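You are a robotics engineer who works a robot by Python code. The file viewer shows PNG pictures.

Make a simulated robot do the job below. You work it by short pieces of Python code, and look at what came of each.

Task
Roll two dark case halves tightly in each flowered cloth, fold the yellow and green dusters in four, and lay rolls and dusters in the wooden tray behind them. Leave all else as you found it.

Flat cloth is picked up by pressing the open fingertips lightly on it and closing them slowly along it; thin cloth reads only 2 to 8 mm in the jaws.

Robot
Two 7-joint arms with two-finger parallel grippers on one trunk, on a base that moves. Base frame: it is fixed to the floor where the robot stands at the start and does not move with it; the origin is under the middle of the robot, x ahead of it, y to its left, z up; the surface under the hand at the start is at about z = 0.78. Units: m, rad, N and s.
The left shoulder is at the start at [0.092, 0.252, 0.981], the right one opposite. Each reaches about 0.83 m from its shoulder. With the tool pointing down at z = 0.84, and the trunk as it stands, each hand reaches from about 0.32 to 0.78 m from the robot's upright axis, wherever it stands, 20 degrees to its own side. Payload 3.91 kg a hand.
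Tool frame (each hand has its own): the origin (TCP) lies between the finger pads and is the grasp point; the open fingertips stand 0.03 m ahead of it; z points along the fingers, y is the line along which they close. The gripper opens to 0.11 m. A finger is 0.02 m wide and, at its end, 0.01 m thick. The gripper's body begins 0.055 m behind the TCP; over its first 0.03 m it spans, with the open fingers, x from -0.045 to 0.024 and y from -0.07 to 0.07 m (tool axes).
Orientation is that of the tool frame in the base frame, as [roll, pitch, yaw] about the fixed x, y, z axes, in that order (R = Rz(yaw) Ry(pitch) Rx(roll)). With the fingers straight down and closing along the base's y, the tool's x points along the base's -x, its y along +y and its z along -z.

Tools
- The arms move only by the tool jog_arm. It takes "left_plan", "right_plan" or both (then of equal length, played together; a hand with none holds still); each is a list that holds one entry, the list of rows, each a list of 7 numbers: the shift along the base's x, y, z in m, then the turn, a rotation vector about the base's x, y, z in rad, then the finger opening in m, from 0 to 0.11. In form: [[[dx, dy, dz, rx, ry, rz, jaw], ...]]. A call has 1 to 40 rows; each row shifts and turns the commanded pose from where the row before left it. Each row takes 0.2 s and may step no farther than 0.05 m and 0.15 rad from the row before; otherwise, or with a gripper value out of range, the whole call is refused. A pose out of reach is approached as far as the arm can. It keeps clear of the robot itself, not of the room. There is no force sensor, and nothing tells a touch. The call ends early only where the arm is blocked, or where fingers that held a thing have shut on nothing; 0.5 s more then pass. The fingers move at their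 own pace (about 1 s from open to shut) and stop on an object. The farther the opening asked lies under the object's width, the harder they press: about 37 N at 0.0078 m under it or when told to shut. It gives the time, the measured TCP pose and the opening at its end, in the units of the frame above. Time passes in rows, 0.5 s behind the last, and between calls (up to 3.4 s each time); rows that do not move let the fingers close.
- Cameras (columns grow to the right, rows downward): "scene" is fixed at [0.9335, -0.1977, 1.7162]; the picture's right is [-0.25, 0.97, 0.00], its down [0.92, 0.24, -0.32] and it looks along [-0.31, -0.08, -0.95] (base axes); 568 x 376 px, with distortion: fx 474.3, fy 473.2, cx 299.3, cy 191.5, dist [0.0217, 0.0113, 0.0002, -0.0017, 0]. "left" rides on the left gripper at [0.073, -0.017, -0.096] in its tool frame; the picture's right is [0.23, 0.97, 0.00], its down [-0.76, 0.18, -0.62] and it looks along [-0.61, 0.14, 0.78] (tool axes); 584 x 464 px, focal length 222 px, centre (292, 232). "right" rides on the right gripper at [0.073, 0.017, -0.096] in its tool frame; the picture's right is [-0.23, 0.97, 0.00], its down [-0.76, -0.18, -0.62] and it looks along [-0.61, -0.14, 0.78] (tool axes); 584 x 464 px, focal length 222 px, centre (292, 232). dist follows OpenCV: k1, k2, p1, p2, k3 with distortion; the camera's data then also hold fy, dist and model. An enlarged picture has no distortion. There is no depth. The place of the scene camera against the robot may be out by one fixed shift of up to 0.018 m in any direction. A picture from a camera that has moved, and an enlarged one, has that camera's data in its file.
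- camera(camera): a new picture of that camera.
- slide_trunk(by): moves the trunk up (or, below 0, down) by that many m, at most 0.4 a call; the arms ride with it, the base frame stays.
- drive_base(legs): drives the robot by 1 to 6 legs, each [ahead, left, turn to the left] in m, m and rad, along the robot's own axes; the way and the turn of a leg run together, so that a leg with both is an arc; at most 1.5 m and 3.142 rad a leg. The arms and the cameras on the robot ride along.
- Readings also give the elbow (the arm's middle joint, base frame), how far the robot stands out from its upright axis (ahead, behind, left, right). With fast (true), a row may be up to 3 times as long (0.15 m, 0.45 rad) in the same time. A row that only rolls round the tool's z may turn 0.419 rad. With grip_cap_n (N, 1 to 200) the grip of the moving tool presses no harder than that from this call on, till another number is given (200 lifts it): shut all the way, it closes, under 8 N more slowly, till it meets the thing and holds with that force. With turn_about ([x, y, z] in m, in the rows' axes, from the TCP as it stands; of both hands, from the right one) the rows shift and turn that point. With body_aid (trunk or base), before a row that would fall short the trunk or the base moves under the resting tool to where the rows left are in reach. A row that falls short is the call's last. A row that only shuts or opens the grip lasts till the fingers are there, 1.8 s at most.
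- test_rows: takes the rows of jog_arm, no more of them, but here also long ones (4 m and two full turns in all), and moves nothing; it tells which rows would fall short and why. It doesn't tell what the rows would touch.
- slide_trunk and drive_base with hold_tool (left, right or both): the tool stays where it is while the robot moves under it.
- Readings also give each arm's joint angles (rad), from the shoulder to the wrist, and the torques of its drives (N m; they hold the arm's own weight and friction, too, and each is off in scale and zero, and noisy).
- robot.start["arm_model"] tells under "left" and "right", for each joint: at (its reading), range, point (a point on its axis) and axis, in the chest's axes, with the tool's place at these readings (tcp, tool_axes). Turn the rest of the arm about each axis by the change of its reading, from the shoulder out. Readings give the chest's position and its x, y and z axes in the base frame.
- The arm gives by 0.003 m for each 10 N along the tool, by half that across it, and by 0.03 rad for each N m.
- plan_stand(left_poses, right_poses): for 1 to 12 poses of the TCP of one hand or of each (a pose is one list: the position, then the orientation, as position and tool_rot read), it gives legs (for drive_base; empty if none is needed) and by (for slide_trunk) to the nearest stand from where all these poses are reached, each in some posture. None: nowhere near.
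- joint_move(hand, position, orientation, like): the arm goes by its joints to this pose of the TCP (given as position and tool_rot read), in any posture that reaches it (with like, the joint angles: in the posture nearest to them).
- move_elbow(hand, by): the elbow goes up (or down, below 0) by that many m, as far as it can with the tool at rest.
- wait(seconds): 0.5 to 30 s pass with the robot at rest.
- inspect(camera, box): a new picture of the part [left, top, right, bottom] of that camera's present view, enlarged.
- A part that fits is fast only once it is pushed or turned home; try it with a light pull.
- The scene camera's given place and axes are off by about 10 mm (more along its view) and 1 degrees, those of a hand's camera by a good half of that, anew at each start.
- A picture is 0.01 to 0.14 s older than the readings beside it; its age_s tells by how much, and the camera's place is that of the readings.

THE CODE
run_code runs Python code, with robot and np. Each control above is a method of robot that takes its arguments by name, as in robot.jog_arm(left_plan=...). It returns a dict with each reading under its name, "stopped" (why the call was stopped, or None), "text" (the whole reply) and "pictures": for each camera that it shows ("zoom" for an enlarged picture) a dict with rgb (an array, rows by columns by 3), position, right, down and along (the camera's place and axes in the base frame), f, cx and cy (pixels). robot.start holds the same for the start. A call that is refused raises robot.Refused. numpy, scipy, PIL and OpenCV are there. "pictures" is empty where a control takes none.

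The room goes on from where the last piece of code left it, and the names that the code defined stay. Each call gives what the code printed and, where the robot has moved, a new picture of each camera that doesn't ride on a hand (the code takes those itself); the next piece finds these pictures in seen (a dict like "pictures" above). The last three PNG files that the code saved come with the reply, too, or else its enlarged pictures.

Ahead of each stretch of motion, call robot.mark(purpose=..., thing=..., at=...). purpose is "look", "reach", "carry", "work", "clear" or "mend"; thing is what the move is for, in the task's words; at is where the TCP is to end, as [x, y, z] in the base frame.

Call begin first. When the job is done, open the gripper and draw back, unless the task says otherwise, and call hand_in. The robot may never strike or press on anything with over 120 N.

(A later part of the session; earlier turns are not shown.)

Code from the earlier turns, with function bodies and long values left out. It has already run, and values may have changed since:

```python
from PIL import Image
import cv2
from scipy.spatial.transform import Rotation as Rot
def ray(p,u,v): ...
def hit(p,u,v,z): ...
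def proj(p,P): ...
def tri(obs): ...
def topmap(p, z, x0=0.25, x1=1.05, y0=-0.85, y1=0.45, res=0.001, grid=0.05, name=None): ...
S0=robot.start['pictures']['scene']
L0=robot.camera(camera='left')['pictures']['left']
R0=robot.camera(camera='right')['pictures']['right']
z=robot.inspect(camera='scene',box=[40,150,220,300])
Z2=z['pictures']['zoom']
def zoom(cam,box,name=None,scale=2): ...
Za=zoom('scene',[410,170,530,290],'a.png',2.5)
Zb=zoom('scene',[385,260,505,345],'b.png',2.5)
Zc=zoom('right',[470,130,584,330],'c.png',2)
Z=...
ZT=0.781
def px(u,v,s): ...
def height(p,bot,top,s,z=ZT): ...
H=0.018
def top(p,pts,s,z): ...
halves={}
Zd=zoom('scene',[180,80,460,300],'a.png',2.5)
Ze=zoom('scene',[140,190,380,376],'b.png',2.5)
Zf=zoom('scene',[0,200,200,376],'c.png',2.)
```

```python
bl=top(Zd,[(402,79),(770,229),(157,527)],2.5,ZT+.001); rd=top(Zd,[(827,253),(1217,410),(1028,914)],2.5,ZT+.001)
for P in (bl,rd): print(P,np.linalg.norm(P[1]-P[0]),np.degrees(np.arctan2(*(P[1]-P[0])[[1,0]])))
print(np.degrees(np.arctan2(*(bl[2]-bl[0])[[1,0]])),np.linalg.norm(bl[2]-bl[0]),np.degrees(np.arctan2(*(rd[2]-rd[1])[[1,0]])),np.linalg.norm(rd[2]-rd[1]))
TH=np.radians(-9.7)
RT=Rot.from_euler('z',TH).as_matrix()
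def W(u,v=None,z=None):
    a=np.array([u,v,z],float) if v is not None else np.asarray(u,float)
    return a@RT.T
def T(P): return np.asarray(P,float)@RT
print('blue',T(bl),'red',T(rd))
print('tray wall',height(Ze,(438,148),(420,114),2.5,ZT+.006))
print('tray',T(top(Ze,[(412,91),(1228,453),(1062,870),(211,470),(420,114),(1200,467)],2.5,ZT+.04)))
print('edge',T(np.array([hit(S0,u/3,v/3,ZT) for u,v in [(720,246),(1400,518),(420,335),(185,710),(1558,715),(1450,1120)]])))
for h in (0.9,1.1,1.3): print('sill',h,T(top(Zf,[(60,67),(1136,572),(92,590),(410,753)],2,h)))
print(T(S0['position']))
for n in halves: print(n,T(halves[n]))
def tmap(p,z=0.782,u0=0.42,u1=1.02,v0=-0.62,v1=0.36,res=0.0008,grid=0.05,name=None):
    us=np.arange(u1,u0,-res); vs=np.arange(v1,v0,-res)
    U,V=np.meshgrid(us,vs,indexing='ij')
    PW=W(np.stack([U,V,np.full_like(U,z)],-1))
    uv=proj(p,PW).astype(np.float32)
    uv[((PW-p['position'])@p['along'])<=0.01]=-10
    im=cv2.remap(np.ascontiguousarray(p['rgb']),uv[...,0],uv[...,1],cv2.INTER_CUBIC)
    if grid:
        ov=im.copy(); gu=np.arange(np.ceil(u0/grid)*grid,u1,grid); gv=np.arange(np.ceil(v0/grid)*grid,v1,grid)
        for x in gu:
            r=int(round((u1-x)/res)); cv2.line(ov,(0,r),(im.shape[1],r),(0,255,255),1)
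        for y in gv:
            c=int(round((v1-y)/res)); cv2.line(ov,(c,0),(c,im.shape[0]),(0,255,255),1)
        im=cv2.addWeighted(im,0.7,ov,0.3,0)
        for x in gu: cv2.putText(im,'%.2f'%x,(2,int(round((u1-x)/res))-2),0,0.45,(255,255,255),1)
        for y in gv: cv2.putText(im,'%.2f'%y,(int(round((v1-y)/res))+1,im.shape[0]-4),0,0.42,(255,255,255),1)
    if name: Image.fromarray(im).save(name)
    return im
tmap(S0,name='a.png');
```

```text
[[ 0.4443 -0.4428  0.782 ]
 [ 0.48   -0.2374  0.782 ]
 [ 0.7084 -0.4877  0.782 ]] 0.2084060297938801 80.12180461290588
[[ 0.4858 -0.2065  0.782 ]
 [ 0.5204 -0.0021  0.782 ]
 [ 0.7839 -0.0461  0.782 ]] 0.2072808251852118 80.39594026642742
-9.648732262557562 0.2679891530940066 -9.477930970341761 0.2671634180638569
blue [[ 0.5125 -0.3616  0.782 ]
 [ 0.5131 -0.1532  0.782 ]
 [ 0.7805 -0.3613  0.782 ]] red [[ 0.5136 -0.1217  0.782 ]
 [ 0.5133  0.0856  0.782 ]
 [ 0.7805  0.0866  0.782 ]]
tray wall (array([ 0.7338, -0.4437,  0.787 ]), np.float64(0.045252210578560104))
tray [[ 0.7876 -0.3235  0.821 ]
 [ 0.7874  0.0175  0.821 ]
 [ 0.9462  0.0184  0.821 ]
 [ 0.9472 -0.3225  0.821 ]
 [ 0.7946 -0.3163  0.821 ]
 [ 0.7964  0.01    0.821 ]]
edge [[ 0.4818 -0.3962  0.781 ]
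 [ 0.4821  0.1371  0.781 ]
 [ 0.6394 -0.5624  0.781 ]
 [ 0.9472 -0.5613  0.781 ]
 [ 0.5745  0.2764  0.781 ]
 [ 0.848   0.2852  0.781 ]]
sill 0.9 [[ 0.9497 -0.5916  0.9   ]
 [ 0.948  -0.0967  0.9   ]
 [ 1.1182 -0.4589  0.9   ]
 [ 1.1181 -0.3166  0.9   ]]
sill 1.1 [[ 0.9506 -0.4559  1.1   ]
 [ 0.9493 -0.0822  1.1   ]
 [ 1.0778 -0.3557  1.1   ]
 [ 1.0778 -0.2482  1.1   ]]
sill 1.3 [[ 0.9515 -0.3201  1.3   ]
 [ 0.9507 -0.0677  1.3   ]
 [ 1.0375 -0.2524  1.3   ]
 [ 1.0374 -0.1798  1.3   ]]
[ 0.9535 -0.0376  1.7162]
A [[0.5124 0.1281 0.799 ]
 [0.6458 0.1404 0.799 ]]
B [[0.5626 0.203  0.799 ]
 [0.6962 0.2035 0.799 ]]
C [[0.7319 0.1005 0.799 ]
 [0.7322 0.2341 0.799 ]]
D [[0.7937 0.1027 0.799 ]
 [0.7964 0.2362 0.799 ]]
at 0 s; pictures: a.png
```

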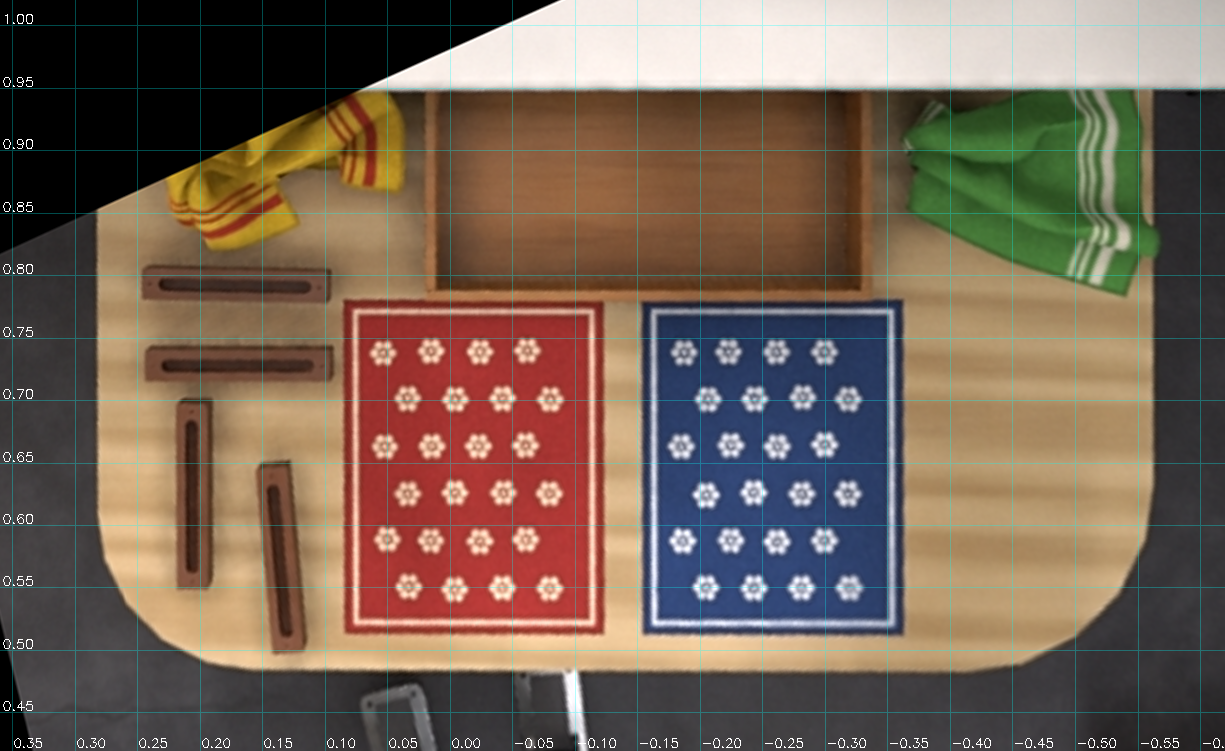

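```python
print('foot',hit(S0,1290/3,455/3,0.03),'knee',[hit(S0,1410/3,375/3,z) for z in (0.3,0.4,0.5)])
AM=robot.start['arm_model']
def fk(h,q,full=False):
    m=AM[h]; R=np.eye(3); t=np.zeros(3); ax=[];pts=[]
    for i in range(7):
        a=np.array(m['axis'][i]);a/=np.linalg.norm(a); p=np.array(m['point'][i])
        ax.append(R@a); pts.append(R@p+t)
        Ri=Rot.from_rotvec(a*(q[i]-m['at'][i])).as_matrix()
        t=t+R@(p-Ri@p); R=R@Ri
    P=R@np.array(m['tcp'])+t; Q=R@np.array(m['tool_axes']).T
    return (P,Q,np.array(ax),np.array(pts)) if full else (P,Q)
st=robot.start
C=np.array(st['chest axes']).T; cp=np.array(st['chest position'])
for h in ('left','right'):
    P,Q=fk(h,st[h+'_joint angles']); print(C@P+cp,st[h+'_position'],Rot.from_matrix(C@Q).as_euler('xyz'))
def Rtool(az,phi=0.,lean=0.):
    """table-frame: az = azimuth (deg) of tool x (camera side); phi = body tilted to +u (deg); lean = body tilted to +v (deg, applied first)"""
    a=np.radians(az); x=np.array([np.cos(a),np.sin(a),0]); z=np.array([0,0,-1.]); R=np.stack([x,np.cross(z,x),z],1)
    return RT@Rot.from_euler('y',np.radians(phi)).as_matrix()@Rot.from_euler('x',-np.radians(lean)).as_matrix()@R
def pose(p,R): return [float(x) for x in W(p)]+[float(x) for x in Rot.from_matrix(R).as_euler('xyz')]
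Lp=[pose([0.52,0.04,0.81],Rtool(-90)),pose([0.8,0.17,0.81],Rtool(-90)),pose([0.62,0.03,0.83],Rtool(-90,45)),pose([0.6,0.03,0.83],Rtool(-90,-45)),pose([0.62,-0.2,0.83],Rtool(-90,45)),pose([0.6,-0.2,0.83],Rtool(-90,-45)),pose([0.52,-0.2,0.81],Rtool(-90))]
Rp=[pose([0.52,-0.08,0.81],Rtool(-90)),pose([0.62,-0.07,0.83],Rtool(-90,45)),pose([0.6,-0.07,0.83],Rtool(-90,-45)),pose([0.62,-0.3,0.83],Rtool(-90,45)),pose([0.6,-0.3,0.83],Rtool(-90,-45)),pose([0.52,-0.32,0.81],Rtool(-90))]
r=robot.plan_stand(left_poses=Lp,right_poses=Rp); print(r['text'])
help(robot)
```

```text
foot [0.0976 0.1071 0.03  ] knee [array([0.1037, 0.1699, 0.3   ]), array([0.1623, 0.144 , 0.4   ]), array([0.2209, 0.118 , 0.5   ])]
[0.4537 0.1021 0.9316] [0.4537, 0.1023, 0.9314] [-3.1401  0.0039 -3.1382]
[ 0.411  -0.3671  0.9914] [0.411, -0.3672, 0.9909] [ 3.1358 -0.0055 -3.1387]
legs: [[0.225, -0.15, 0.0], [0.0, 0.0, -0.262]]
by: 0.2
Help on Robot in module __main__ object:

class Robot(builtins.object)
 |  Methods defined here:
 |
 |  __copy__ lambda self, *memo
 |
 |  __deepcopy__ lambda self, *memo
 |
 |  __getattr__(self, name)
 |
 |  __init__(self)
 |      Initialize self.  See help(type(self)) for accurate signature.
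 |
 |  ----------------------------------------------------------------------
 |  Data descriptors defined here:
 |
 |  __dict__
 |      dictionary for instance variables
 |
 |  __weakref__
 |      list of weak references to the object
 |
 |  ----------------------------------------------------------------------
 |  Data and other attributes defined here:
 |
 |  Refused = <class '__main__.Refused'>
at 0 s; pictures: scene
```

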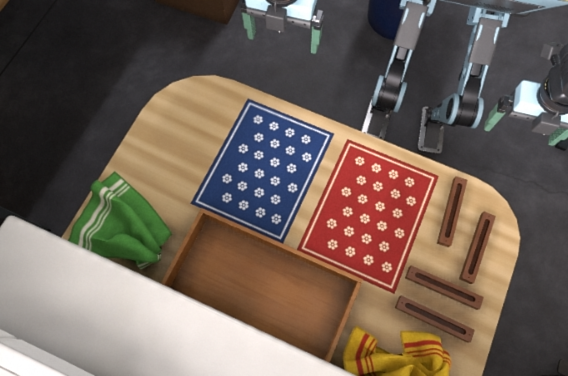

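```python
print('table legs',T(hit(R0,495/2,262/2,0.0)),T(hit(R0,830/2,245/2,0.0)),T(hit(L0,563/2,276/2,0)),T(hit(L0,170/2,112/2,0)))
def ik(h,P,Q,q0,it=60,elbow=None):
    q=np.array(q0,float); rg=np.array(AM[h]['range']); mid=rg.mean(1); half=(rg[:,1]-rg[:,0])/2
    for k in range(it):
        p,R,ax,pts=fk(h,q,True)
        e=np.r_[P-p,0.3*Rot.from_matrix(Q@R.T).as_rotvec()]
        J=np.r_[np.cross(ax,p-pts).T,0.3*ax.T]
        Ji=J.T@np.linalg.inv(J@J.T+1e-4*np.eye(6))
        g=-((q-mid)/half)**5*0.3 if k<it-8 else np.zeros(7)
        dq=Ji@e+(np.eye(7)-Ji@J)@g
        dq*=min(1,0.3/(np.abs(dq).max()+1e-9)); q=np.clip(q+dq,rg[:,0],rg[:,1])
    p,R,ax,pts=fk(h,q,True)
    err=np.linalg.norm(P-p)+0.3*Rot.from_matrix(Q@R.T).magnitude()
    return q,err,np.minimum(q-rg[:,0],rg[:,1]-q).min(),pts[3]
def chest_for(u,v,z,pitch=25):
    Cc=RT@Rot.from_euler('y',np.radians(pitch)).as_matrix(); return W(u+0.06,v,z),Cc
def check(h,poses,ch,q0):
    c,Cc=ch; out=[]
    for p,R in poses:
        q,e,m,el=ik(h,Cc.T@(W(p)-c),Cc.T@R,q0)
        out.append((q,e,m,T(Cc@el+c)))
    return out
def rollposes(v,az): return [([0.61,v,0.83],Rtool(az,f)) for f in (-45,0,45)]+[([0.52,v,0.81],Rtool(az))]
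qL=np.array([1.2,1.0,-0.8,1.7,-1.0,1.2,-1.]); qLf=np.array([1.2,1.0,-0.8,1.7,2.0,-1.2,-0.5]); qR=np.array(st['right_joint angles'])
for su,sz in [(0.2,1.19),(0.15,1.19),(0.2,1.08)]:
  ch=chest_for(su,-0.135,sz); print('stand',su,sz)
  for nm,h,q0,az,vs in [('L in','left',qL,-90,(0.03,-0.205)),('L out flip','left',qLf,90,(0.03,-0.205)),('R out','right',qR,-90,(-0.07,-0.31))]:
    for v in vs:
        o=check(h,rollposes(v,az),ch,q0)
        print(nm,v,[(round(e,3),round(m,2)) for q,e,m,el in o]); print('    ',np.round(o[0][0],1),np.round(o[2][0],1),np.round(o[2][3],2))
```

```text
table legs [ 0.6459 -0.5021  0.    ] [0.6537 0.2577 0.    ] [0.6478 0.2192 0.    ] [ 0.6626 -0.541   0.    ]
stand 0.2 1.19
L in 0.03 [(np.float64(0.071), np.float64(0.0)), (np.float64(0.0), np.float64(0.44)), (np.float64(0.0), np.float64(0.38)), (np.float64(0.0), np.float64(0.2))]
     [ 1.9  0.6 -2.3  2.3 -2.9  1.5  0.6] [ 1.7  0.5 -1.8  1.4 -1.1  1.6 -0.7] [0.57 0.25 1.09]
L in -0.205 [(np.float64(0.0), np.float64(0.22)), (np.float64(0.0), np.float64(0.42)), (np.float64(0.0), np.float64(0.25)), (np.float64(0.0), np.float64(0.4))]
     [ 1.9 -0.2 -2.2  1.8 -2.5  1.6  0.7] [ 1.7 -0.2 -1.8  0.9 -1.1  1.7 -0.6] [0.58 0.04 1.07]
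L out flip 0.03 [(np.float64(0.0), np.float64(0.17)), (np.float64(0.0), np.float64(0.44)), (np.float64(0.0), np.float64(0.32)), (np.float64(0.0), np.float64(0.21))]
     [ 0.8  0.7 -1.1  2.3 -0.1 -1.5 -0.3] [ 1.7  0.5 -1.7  1.4  2.  -1.7 -0.7] [0.56 0.25 1.08]
L out flip -0.205 [(np.float64(0.0), np.float64(0.25)), (np.float64(0.0), np.float64(0.44)), (np.float64(0.0), np.float64(0.25)), (np.float64(0.0), np.float64(0.42))]
     [ 0.9  0.  -1.4  1.8 -0.3 -1.8 -0.3] [ 1.6 -0.1 -1.6  0.9  1.9 -1.7 -0.5] [0.57 0.04 1.05]
R out -0.07 [(np.float64(0.553), np.float64(0.0)), (np.float64(0.383), np.float64(0.0)), (np.float64(0.428), np.float64(0.0)), (np.float64(0.409), np.float64(0.0))]
     [-1.2  2.6  1.1  2.2  0.5 -2.   0.9] [-1.2  2.6  1.2  1.4  2.3 -1.4 -0.4] [ 0.57 -0.54  1.17]
R out -0.31 [(np.float64(0.035), np.float64(0.0)), (np.float64(0.0), np.float64(0.02)), (np.float64(0.094), np.float64(0.0)), (np.float64(0.0), np.float64(0.01))]
     [-1.2  2.6  0.7  2.3  0.1 -1.5  0.7] [-1.2  2.6  1.   1.5  2.2 -1.5 -0.8] [ 0.57 -0.55  1.16]
stand 0.15 1.19
L in 0.03 [(np.float64(0.055), np.float64(0.0)), (np.float64(0.0), np.float64(0.62)), (np.float64(0.0), np.float64(0.31)), (np.float64(0.0), np.float64(0.35))]
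     [ 1.7  0.7 -2.1  2.2 -2.9  1.4  0.4] [ 1.8  0.4 -1.9  1.2 -1.1  1.7 -0.8] [0.54 0.22 1.1 ]
L in -0.205 [(np.float64(0.0), np.float64(0.28)), (np.float64(0.0), np.float64(0.4)), (np.float64(0.011), np.float64(0.0)), (np.float64(0.0), np.float64(0.42))]
     [ 1.9 -0.1 -2.1  1.7 -2.5  1.5  0.6] [ 1.6 -0.4 -1.6  0.2 -1.3  1.9 -0.9] [ 0.5  -0.04  1.07]
L out flip 0.03 [(np.float64(0.0), np.float64(0.3)), (np.float64(0.0), np.float64(0.59)), (np.float64(0.0), np.float64(0.24)), (np.float64(0.0), np.float64(0.35))]
     [ 1.   0.7 -1.2  2.2 -0.  -1.4 -0.3] [ 1.7  0.4 -1.7  1.2  2.  -1.8 -0.8] [0.53 0.22 1.08]
L out flip -0.205 [(np.float64(0.0), np.float64(0.32)), (np.float64(0.0), np.float64(0.41)), (np.float64(0.011), np.float64(0.0)), (np.float64(0.0), np.float64(0.44))]
     [ 1.2  0.  -1.5  1.7 -0.  -1.7 -0.1] [ 1.6 -0.4 -1.4  0.2  1.7 -1.9 -0.9] [ 0.5  -0.04  1.07]
R out -0.07 [(np.float64(0.507), np.float64(0.0)), (np.float64(0.395), np.float64(0.0)), (np.float64(0.468), np.float64(0.0)), (np.float64(0.396), np.float64(0.0))]
     [-1.2  2.6  1.1  2.1  0.5 -1.8  0.7] [-1.2  2.6  1.2  1.2  2.3 -1.5 -0.5] [ 0.52 -0.54  1.17]
R out -0.31 [(np.float64(0.004), np.float64(0.0)), (np.float64(0.004), np.float64(0.0)), (np.float64(0.156), np.float64(0.0)), (np.float64(0.0), np.float64(0.01))]
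     [-1.2  2.6  0.8  2.2  0.2 -1.3  0.6] [-1.2  2.6  1.   1.2  2.2 -1.6 -0.9] [ 0.52 -0.55  1.16]
stand 0.2 1.08
L in 0.03 [(np.float64(0.034), np.float64(0.0)), (np.float64(0.0), np.float64(0.32)), (np.float64(0.0), np.float64(0.31)), (np.float64(0.0), np.float64(0.04))]
     [ 1.9  0.8 -2.   2.5 -2.8  1.6  0.3] [ 2.   0.6 -1.9  1.6 -0.9  1.7 -0.6] [0.57 0.27 1.06]
L in -0.205 [(np.float64(0.0), np.float64(0.24)), (np.float64(0.0), np.float64(0.44)), (np.float64(0.0), np.float64(0.33)), (np.float64(0.0), np.float64(0.39))]
     [ 2.2 -0.2 -2.   2.  -2.3  1.6  0.7] [ 1.9 -0.1 -1.8  1.1 -0.9  1.7 -0.4] [0.61 0.06 1.03]
L out flip 0.03 [(np.float64(0.033), np.float64(0.0)), (np.float64(0.0), np.float64(0.32)), (np.float64(0.0), np.float64(0.25)), (np.float64(0.0), np.float64(0.04))]
     [ 1.5  0.8 -1.6  2.5  0.3 -1.7  0. ] [ 1.9  0.6 -1.7  1.6  2.1 -1.8 -0.5] [0.57 0.27 1.03]
L out flip -0.205 [(np.float64(0.0), np.float64(0.29)), (np.float64(0.0), np.float64(0.44)), (np.float64(0.0), np.float64(0.23)), (np.float64(0.0), np.float64(0.4))]
     [ 2.  -0.1 -1.9  2.   0.8 -1.7  0.7] [ 1.8 -0.1 -1.6  1.1  2.1 -1.8 -0.4] [0.6  0.07 1.  ]
R out -0.07 [(np.float64(0.48), np.float64(0.0)), (np.float64(0.334), np.float64(0.0)), (np.float64(0.367), np.float64(0.0)), (np.float64(0.35), np.float64(0.0))]
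     [-1.2  2.6  1.3  2.3  0.8 -2.   0.8] [-1.2  2.6  1.4  1.4  2.3 -1.5 -0.3] [ 0.57 -0.54  1.06]
R out -0.31 [(np.float64(0.044), np.float64(0.0)), (np.float64(0.0), np.float64(0.11)), (np.float64(0.021), np.float64(0.0)), (np.float64(0.0), np.float64(0.03))]
     [-0.9  2.5  0.8  2.5  0.4 -1.5  0.6] [-1.   2.6  1.1  1.6  2.3 -1.6 -0.7] [ 0.57 -0.55  1.09]
at 0 s; pictures: none, as the robot has not moved
```

```python
ST=dict(robot.start)
def upd(r,show=True):
    for k,v in r.items():
        if k not in ('pictures',): ST[k]=v
    if show: brief(r)
    return r
def cur(h): return T(np.array(ST[h+'_position'])),Rot.from_euler('xyz',ST[h+'_tool_rot']).as_matrix()
def brief(r=None):
    print('t',ST['time'],'stopped',ST['stopped'])
    if r is not None and ('short' in r['text'] or 'block' in r['text']): print(r['text'][:600])
    for h in ('left','right'):
        p,R=cur(h); print(' ',h,p,'z',np.round(T(R[:,2]),2),'x',np.round(T(R[:,0]),2),'jaw',ST[h+'_gripper_width'],'q',np.round(ST[h+'_joint angles'],2))
tgt=W(0.18,-0.135,0)[:2]-np.array(st['robot x, y, heading'][:2]); dth=TH-st['robot x, y, heading'][2]
M=np.array([[np.sin(dth),-(1-np.cos(dth))],[1-np.cos(dth),np.sin(dth)]])/dth
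leg=np.linalg.solve(M,tgt); print(leg,dth)
robot.mark(purpose='reach',thing='dark case half',at=[float(x) for x in W(0.732,0.167,0.815)])
r=upd(robot.slide_trunk(by=0.2)); print(r['text'])
Lh=robot.camera(camera='left')['pictures']['left']; Rh=robot.camera(camera='right')['pictures']['right']
r=upd(robot.drive_base(legs=[[float(leg[0]),float(leg[1]),float(dth)]])); print(r['text'])
def cam(c,name=None,scale=2):
    q=robot.camera(camera=c)['pictures'][c]
    if name:
        im=Image.fromarray(q['rgb']); im.resize((int(im.width*scale),int(im.height*scale)),Image.LANCZOS).save(name)
    return q
L1=cam('left','a.png'); R1=cam('right','b.png')
```

```text
[ 0.1681 -0.1525] -0.17029693744344995
t 3.0 stopped None
  left [0.4307 0.1779 1.1304] z [ 0. -0. -1.] x [-0.99 -0.17 -0.  ] jaw 0.11 q [ 2.    0.46 -1.21  1.77 -1.45  1.94 -1.79]
  right [ 0.4677 -0.2932  1.19  ] z [-0.01  0.01 -1.  ] x [-0.99 -0.17  0.01] jaw 0.11 q [ 0.12  2.25  0.47  1.87  2.24 -1.5   0.52]
time: 3.0
left_position: [0.4545, 0.1028, 1.1304]
left_tool_rot: [-3.14, 0.002, -3.138]
left_gripper_width: 0.11
left_joint angles: [2.004, 0.459, -1.206, 1.773, -1.447, 1.937, -1.794]
left_joint torques: [16.42, 0.11, 9.21, 1.12, 0.06, -0.06, 0.24]
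left_elbow: [0.3609, 0.3741, 1.206]
right_position: [0.4116, -0.3678, 1.19]
right_tool_rot: [3.135, -0.007, -3.14]
right_gripper_width: 0.11
right_joint angles: [0.12, 2.248, 0.469, 1.871, 2.236, -1.496, 0.525]
right_joint torques: [10.68, 7.74, 8.01, -3.45, 0.2, -0.07, 0.04]
right_elbow: [0.1351, -0.5032, 1.385]
trunk travel left (down, up): [-0.44, 0.074]
robot x, y, heading: [0.0004, 0.0026, 0.001]
stands out: [0.5, 0.28, 0.45, 0.58]
chest position: [0.033, -0.0, 1.1883]
chest axes: [[0.9266, 0.0001, -0.3761], [0.0, 1.0, 0.0001], [0.3761, -0.0001, 0.9266]]
t 5.5 stopped None
  left [ 0.6322 -0.0381  1.1312] z [ 0. -0. -1.] x [-1.  0. -0.] jaw 0.11 q [ 2.    0.46 -1.21  1.78 -1.44  1.94 -1.79]
  right [ 0.5873 -0.508   1.1909] z [-0.    0.01 -1.  ] x [-1.  0.  0.] jaw 0.11 q [ 0.12  2.25  0.47  1.87  2.24 -1.5   0.52]
time: 5.5
left_position: [0.6167, -0.1441, 1.1312]
left_tool_rot: [-3.14, 0.004, 2.97]
left_gripper_width: 0.11
left_joint angles: [2.005, 0.459, -1.206, 1.775, -1.445, 1.937, -1.792]
left_joint torques: [15.93, -0.01, 9.4, 0.95, -0.04, -0.17, 0.18]
left_elbow: [0.572, 0.139, 1.2071]
right_position: [0.4933, -0.5997, 1.1909]
right_tool_rot: [3.135, -0.003, 2.969]
right_gripper_width: 0.11
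right_joint angles: [0.122, 2.248, 0.469, 1.873, 2.238, -1.496, 0.525]
right_joint torques: [10.55, 8.36, 7.74, -3.8, 0.13, 0.03, 0.02]
right_elbow: [0.1971, -0.686, 1.386]
trunk travel left (down, up): [-0.44, 0.074]
robot x, y, heading: [0.1515, -0.167, -0.175]
stands out: [0.5, 0.28, 0.45, 0.58]
chest position: [0.1842, -0.1728, 1.1885]
chest axes: [[0.9129, -0.1599, -0.3756], [0.1724, 0.985, -0.0001], [0.37, -0.0647, 0.9268]]
at 6 s; pictures: scene, a.png, b.png
```

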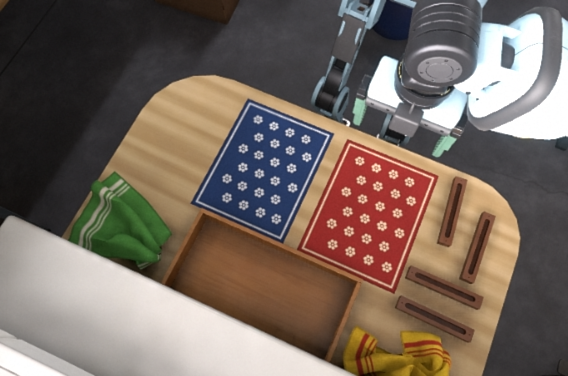

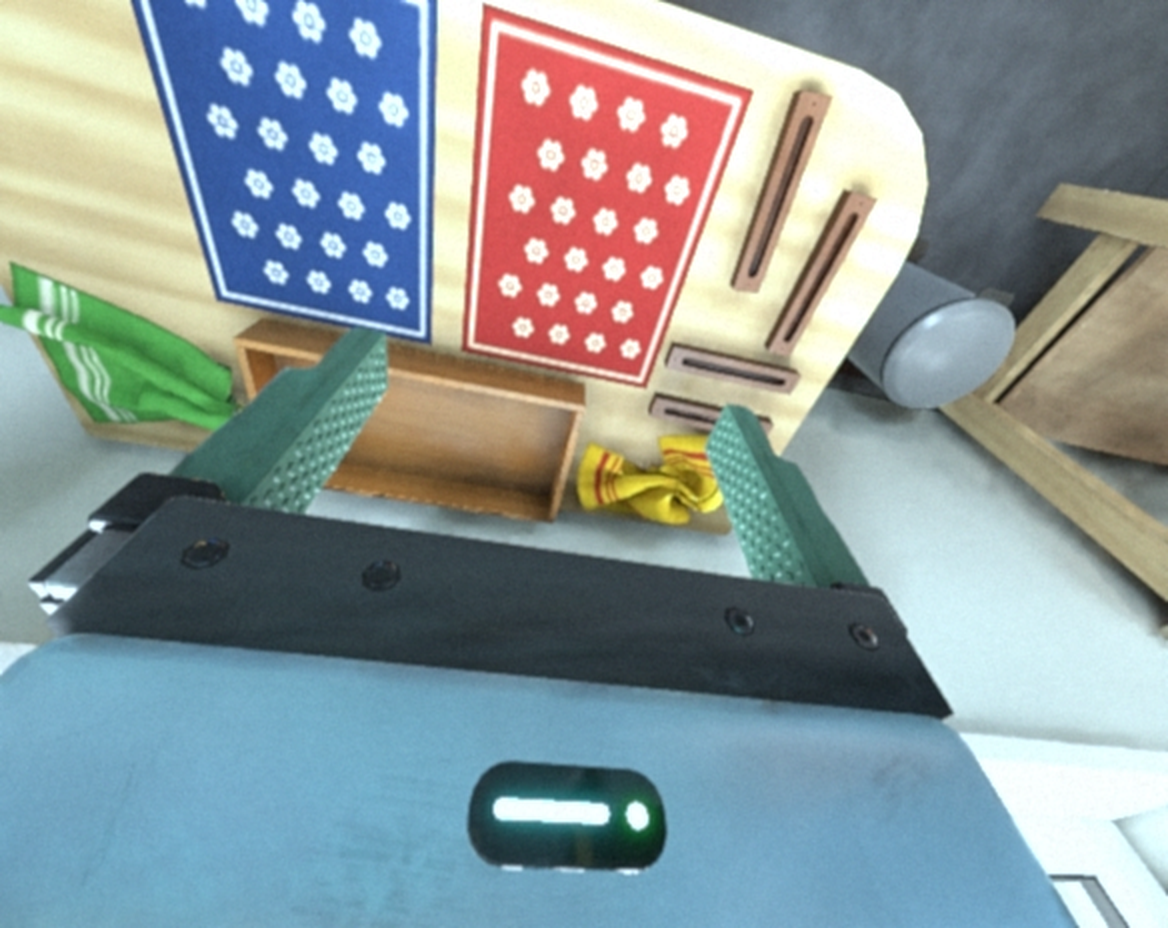

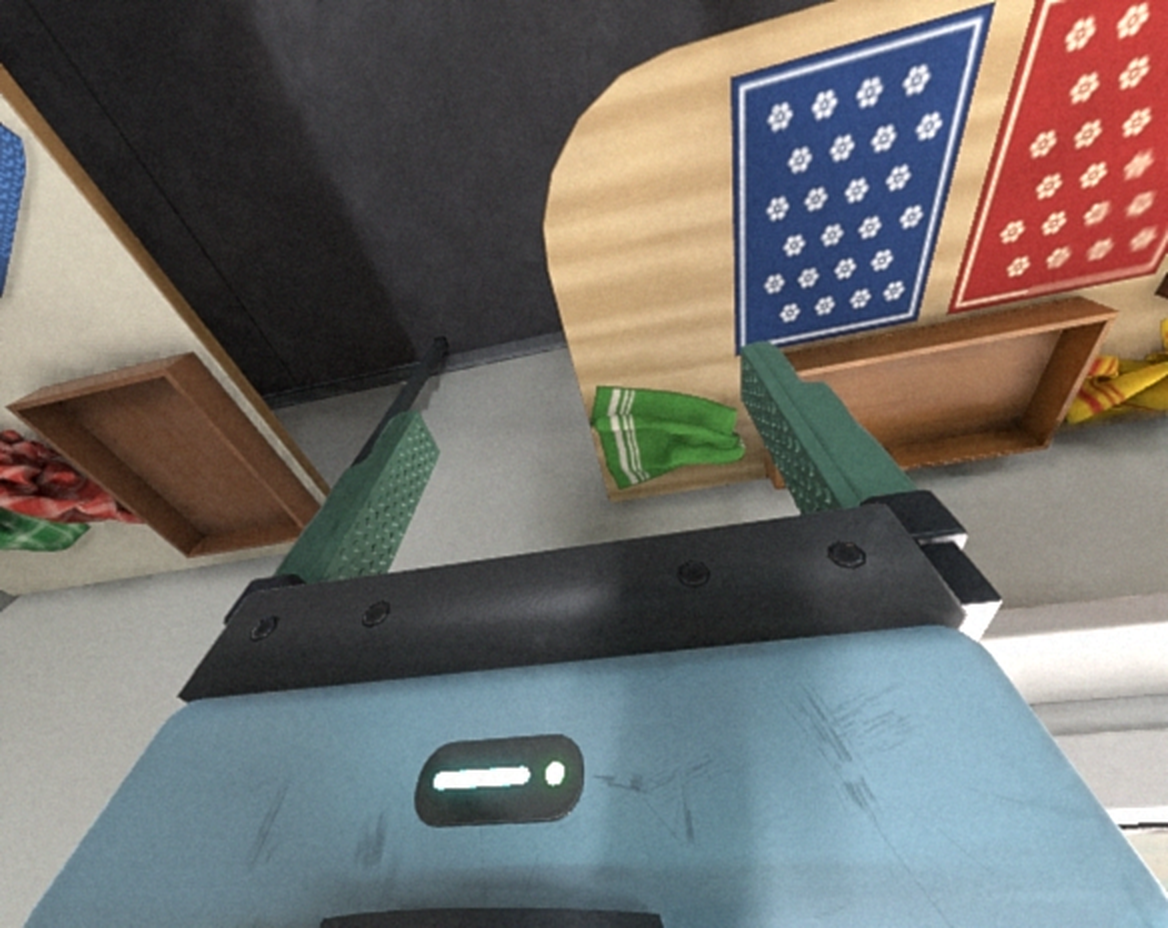

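```python
def hitu(p,x,y,u):
    o,d=ray(p,x,y); o=T(o);d=T(d); return o+d*(u-o[0])/d[0]
for y in (597,625,690,700,730,808):
    print(y,hitu(R1,1150/2,y/2,0.95),hitu(R1,1150/2,y/2,1.04))
for y in (745,775,815):
    print('L',y,hitu(L1,1120/2,y/2,0.95),hitu(L1,1120/2,y/2,1.04))
print('tray',tri([(L1,553/2,519/2),(R1,1047/2,447/2)]),T(tri([(L1,553/2,519/2),(R1,1047/2,447/2)])[0]),T(tri([(L1,584/2,407/2),(R1,1116/2,312/2)])[0]))
print('table far',T(hit(L1,728/2,533/2,ZT)),T(hit(R1,612/2,500/2,ZT)))
ZL=zoom('left',[270,190,390,280],'a.png',2); ZR=zoom('right',[280,170,400,260],'b.png',2); zoom('right',[470,270,584,464],'c.png',1.5);
```

```text
597 [ 0.95   -0.084   1.0585] [1.04   0.     1.0111]
625 [ 0.95   -0.1051  1.0824] [ 1.04   -0.0253  1.04  ]
690 [ 0.95   -0.1478  1.1311] [ 1.04   -0.0769  1.0987]
700 [ 0.95   -0.1537  1.1378] [ 1.04   -0.084   1.1068]
730 [ 0.95   -0.1705  1.157 ] [ 1.04   -0.1043  1.13  ]
808 [ 0.95   -0.2089  1.2007] [ 1.04   -0.1506  1.1827]
L 745 [0.95   0.6308 1.0426] [1.04   0.7885 1.0002]
L 775 [0.95   0.5957 1.0726] [1.04   0.7454 1.0371]
L 815 [0.95   0.5549 1.1075] [1.04   0.6951 1.08  ]
tray (array([ 0.9461, -0.1638,  0.842 ]), [0.0041, 0.0041]) [ 0.9601 -0.002   0.842 ] [ 0.7888 -0.002   0.8443]
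table far [0.9867 0.2622 0.781 ] [ 0.9838 -0.5534  0.781 ]
at 6 s; pictures: a.png, b.png, c.png
```

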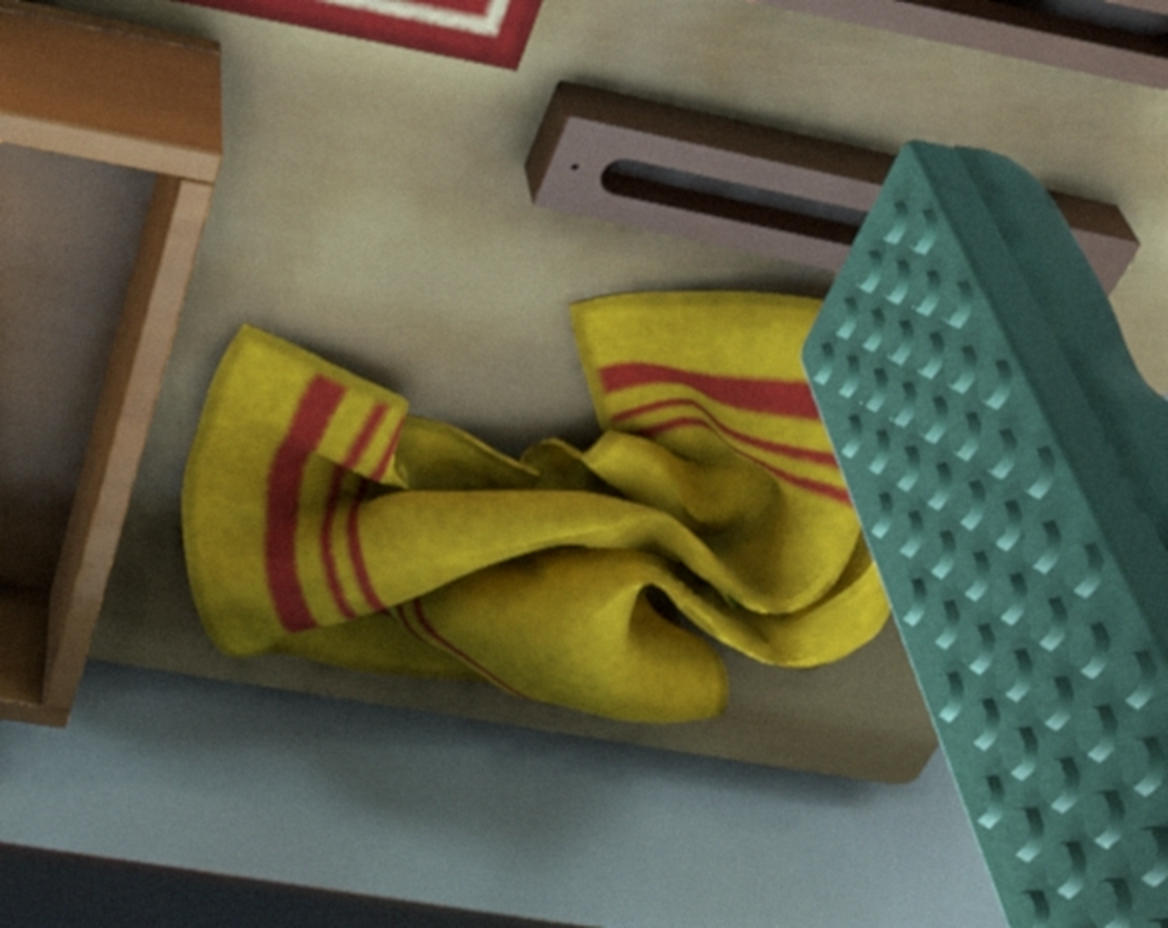

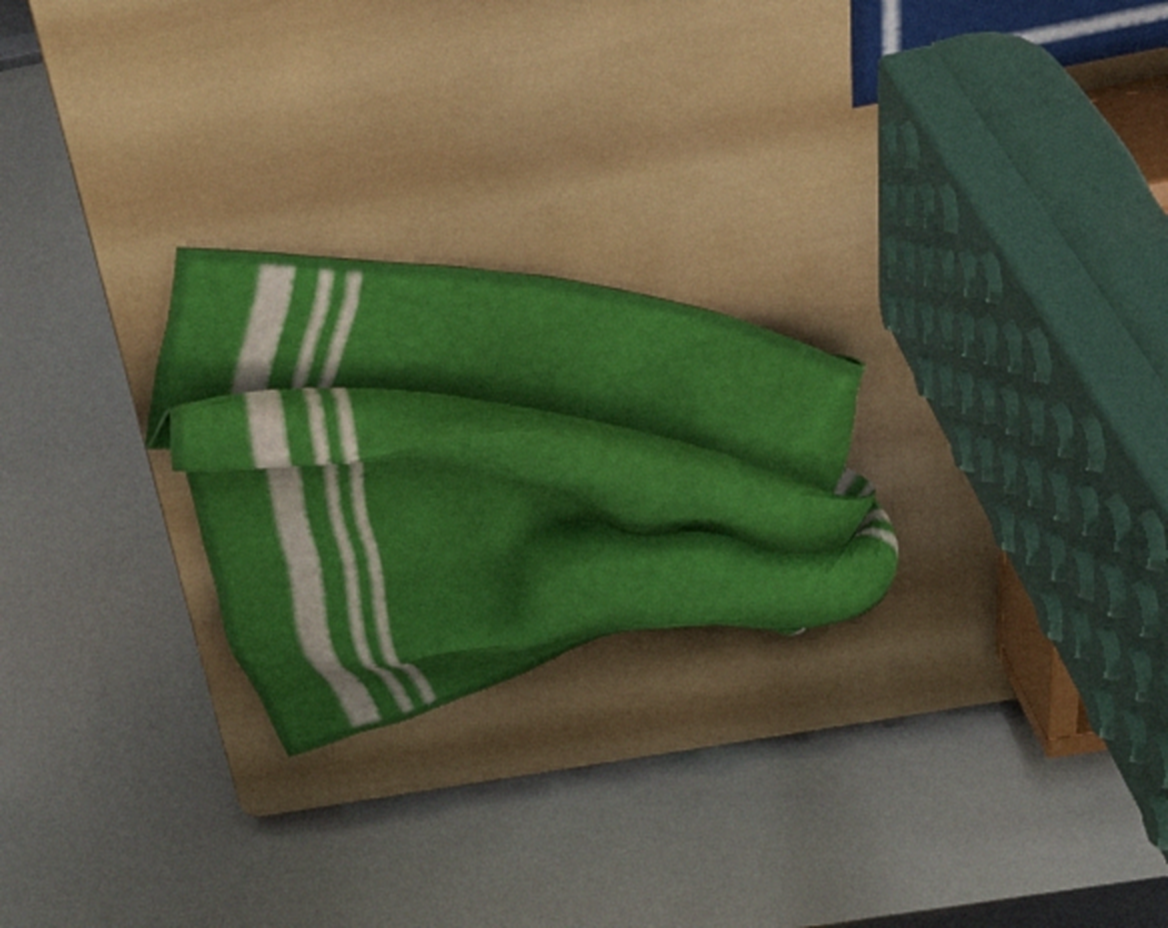

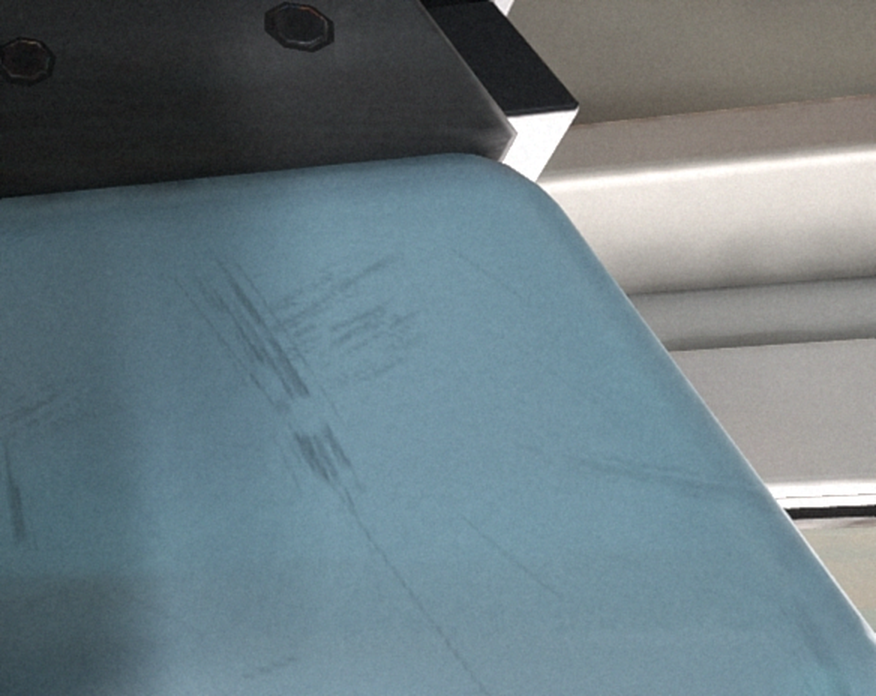

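```python
from scipy import ndimage as ndi
from scipy.optimize import least_squares
def flowers(p,z=0.782,u0=0.49,u1=0.80,v0=-0.39,v1=0.11,res=0.0005):
    im=tmap(p,z,u0,u1,v0,v1,res,grid=None).astype(float)
    g=im[...,1]; d=ndi.gaussian_filter(g,9)-ndi.gaussian_filter(g,22)
    mx=(d==ndi.maximum_filter(d,41))&(d>14)
    out=[]
    for r,c in zip(*np.nonzero(mx)):
        if r<40 or c<40 or r>g.shape[0]-40 or c>g.shape[1]-40: continue
        yy,xx=np.mgrid[-36:37,-36:37]; rr=np.hypot(yy,xx); w=g[r-36:r+37,c-36:c+37]
        ring=w[(rr>29)&(rr<35)]; core=w[rr<18].mean()
        if ring.std()>0.13*(core-ring.mean()) : continue
        ww=np.clip(w-ring.mean()-0.3*(core-ring.mean()),0,0.5*(core-ring.mean()))*(rr<30)
        out.append([u1-(r+(ww*yy).sum()/ww.sum())*res,v1-(c+(ww*xx).sum()/ww.sum())*res,z])
    return np.array(out).reshape(-1,3)
Zs=Zd
REF=flowers(Zs); print(len(REF))
views=[]
def addview(p,kind,off=None,REF=REF):
    F=flowers(p)
    if len(F)<3: print('few',len(F)); return
    best=None
    for du in np.arange(-0.016,0.0161,0.004):
        for dv in np.arange(-0.016,0.0161,0.004):
            D=np.linalg.norm(F[:,None,:2]+[du,dv]-REF[None,:,:2],axis=2); sc=np.minimum(D.min(1),0.012).mean()
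            if best is None or sc<best[0]: best=(sc,D,du,dv)
    D=best[1]; j=D.argmin(1); ok=D.min(1)<0.011
    print(kind,len(F),ok.sum(),'offset',(F[ok]-REF[j[ok]]).mean(0),(F[ok]-REF[j[ok]]).std(0))
    views.append(dict(p=p,kind=kind,idx=j[ok],uv=proj(p,W(F[ok]))))
for p,k in [(Zs,'scene'),(L0,'left'),(Lh,'left'),(L1,'left'),(R0,'right'),(Rh,'right'),(R1,'right')]: addview(p,k)
Fl=zoom('left',[70,150,210,270],'a.png',2); Fr=zoom('left',[330,190,450,310],'b.png',2)
```

```text
48
scene 48 48 offset [0. 0. 0.] [0. 0. 0.]
left 8 8 offset [ 0.0073 -0.0104  0.    ] [0.0014 0.0016 0.    ]
left 30 30 offset [ 0.0089 -0.0161  0.    ] [0.0014 0.0012 0.    ]
left 45 45 offset [ 0.0054 -0.0165  0.    ] [0.0008 0.0003 0.    ]
right 33 33 offset [-0.0018 -0.0035  0.    ] [0.0036 0.0027 0.    ]
right 37 37 offset [0.0001 0.001  0.    ] [0.0025 0.0014 0.    ]
right 41 41 offset [0.0061 0.     0.    ] [0.0014 0.0009 0.    ]
at 6 s; pictures: a.png, b.png
```

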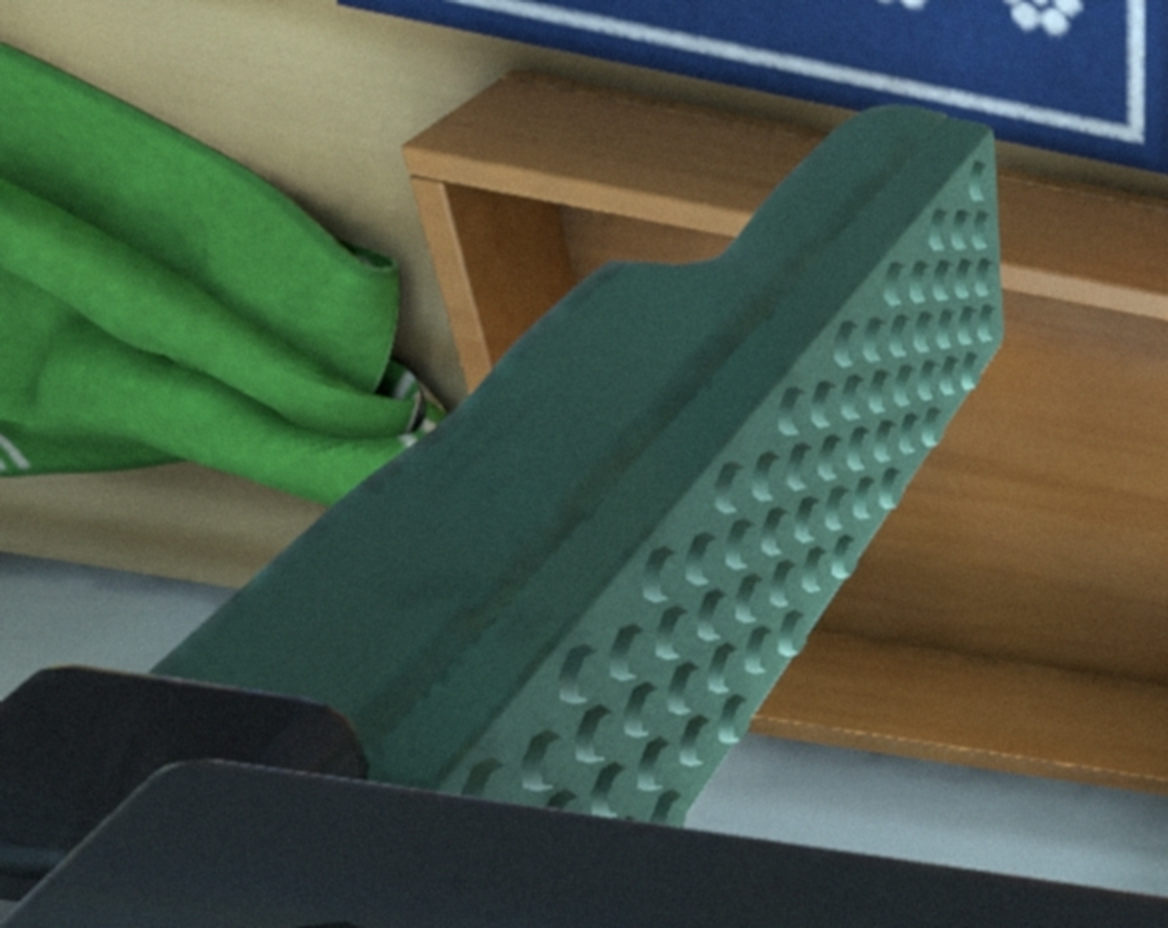

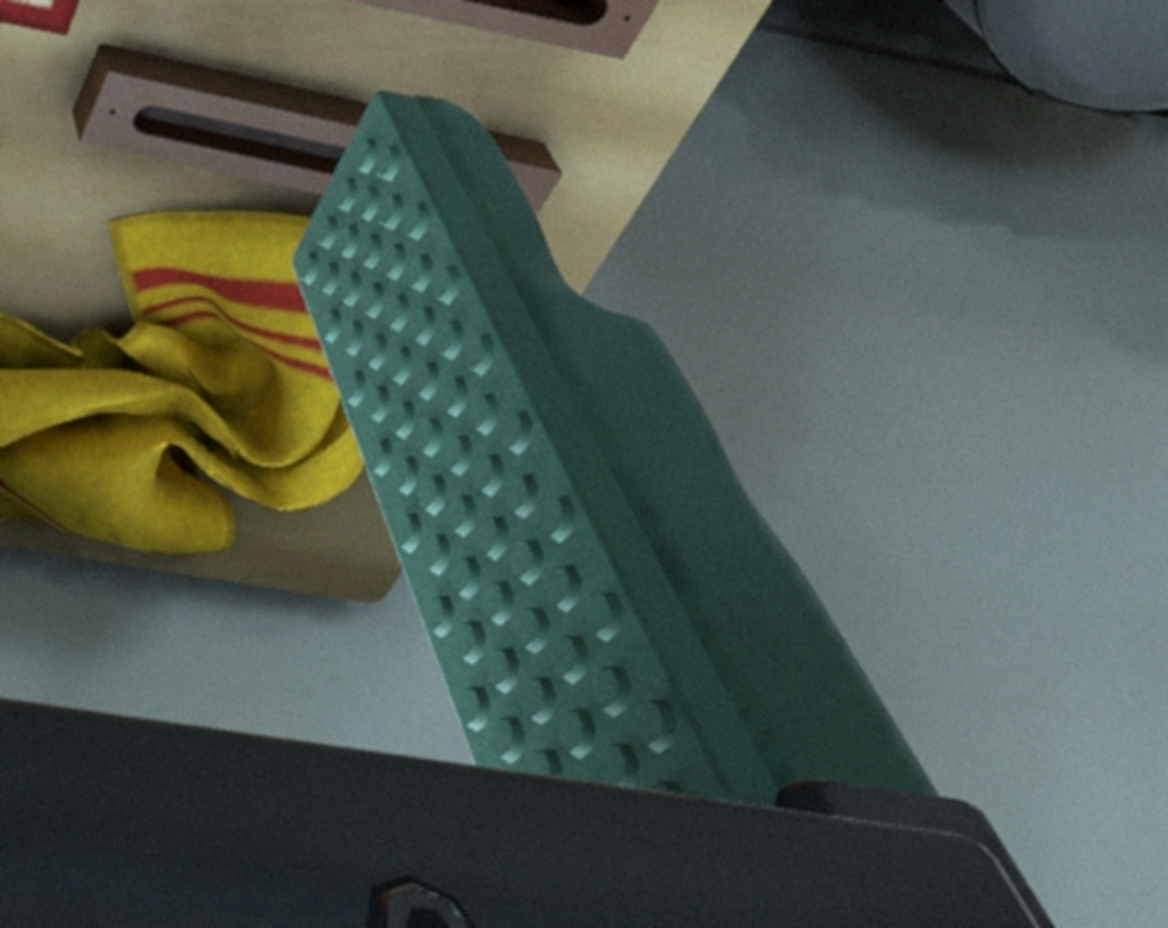

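```python
def to_tool(p,h,pos=None,R=None):
    if pos is None: pos=np.array(ST[h+'_position']); R=cur(h)[1]
    q=dict(p); q['position']=R.T@(p['position']-pos)
    for k in('right','down','along'): q[k]=R.T@p[k]
    return q
FlT=to_tool(Fl,'left'); FrT=to_tool(Fr,'left')
print(FlT['position'],FlT['right'],FlT['down'],FlT['along'])
for p,pts in [(FlT,[(992,127),(1003,340),(436,793),(685,822)]),(FrT,[(379,92),(293,264),(728,800),(474,762)])]:
    for q in pts:
        o,d=ray(p,*px(*q,2)); print(q,o+d*(0.03-o[2])/d[2], o+d*(np.sign(d[1])*0.055-o[1])/d[1])
Gl=zoom('right',[130,190,250,310],'a.png',2); Gr=zoom('right',[360,150,480,270],'b.png',2)
```

```text
[ 0.0727 -0.0167 -0.096 ] [ 0.2295  0.9733 -0.0004] [-0.761   0.1793 -0.6235] [-0.607   0.1434  0.7818]
(992, 127) [ 0.0096 -0.0617  0.03  ] [ 0.019  -0.055   0.0112]
(1003, 340) [-0.0091 -0.0616  0.03  ] [ 0.0029 -0.055   0.0115]
(436, 793) [-0.0759 -0.1196  0.03  ] [ 0.0173 -0.055  -0.049 ]
(685, 822) [-0.0745 -0.0956  0.03  ] [ 0.0012 -0.055  -0.0348]
(379, 92) [0.0102 0.0462 0.03  ] [0.0015 0.055  0.0476]
(293, 264) [-0.0084  0.0463  0.03  ] [-0.0196  0.055   0.0475]
(728, 800) [-0.0715  0.1291  0.03  ] [ 0.0018  0.055  -0.0341]
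(474, 762) [-0.0718  0.0959  0.03  ] [-0.0193  0.055  -0.0158]
at 6 s; pictures: a.png, b.png
```

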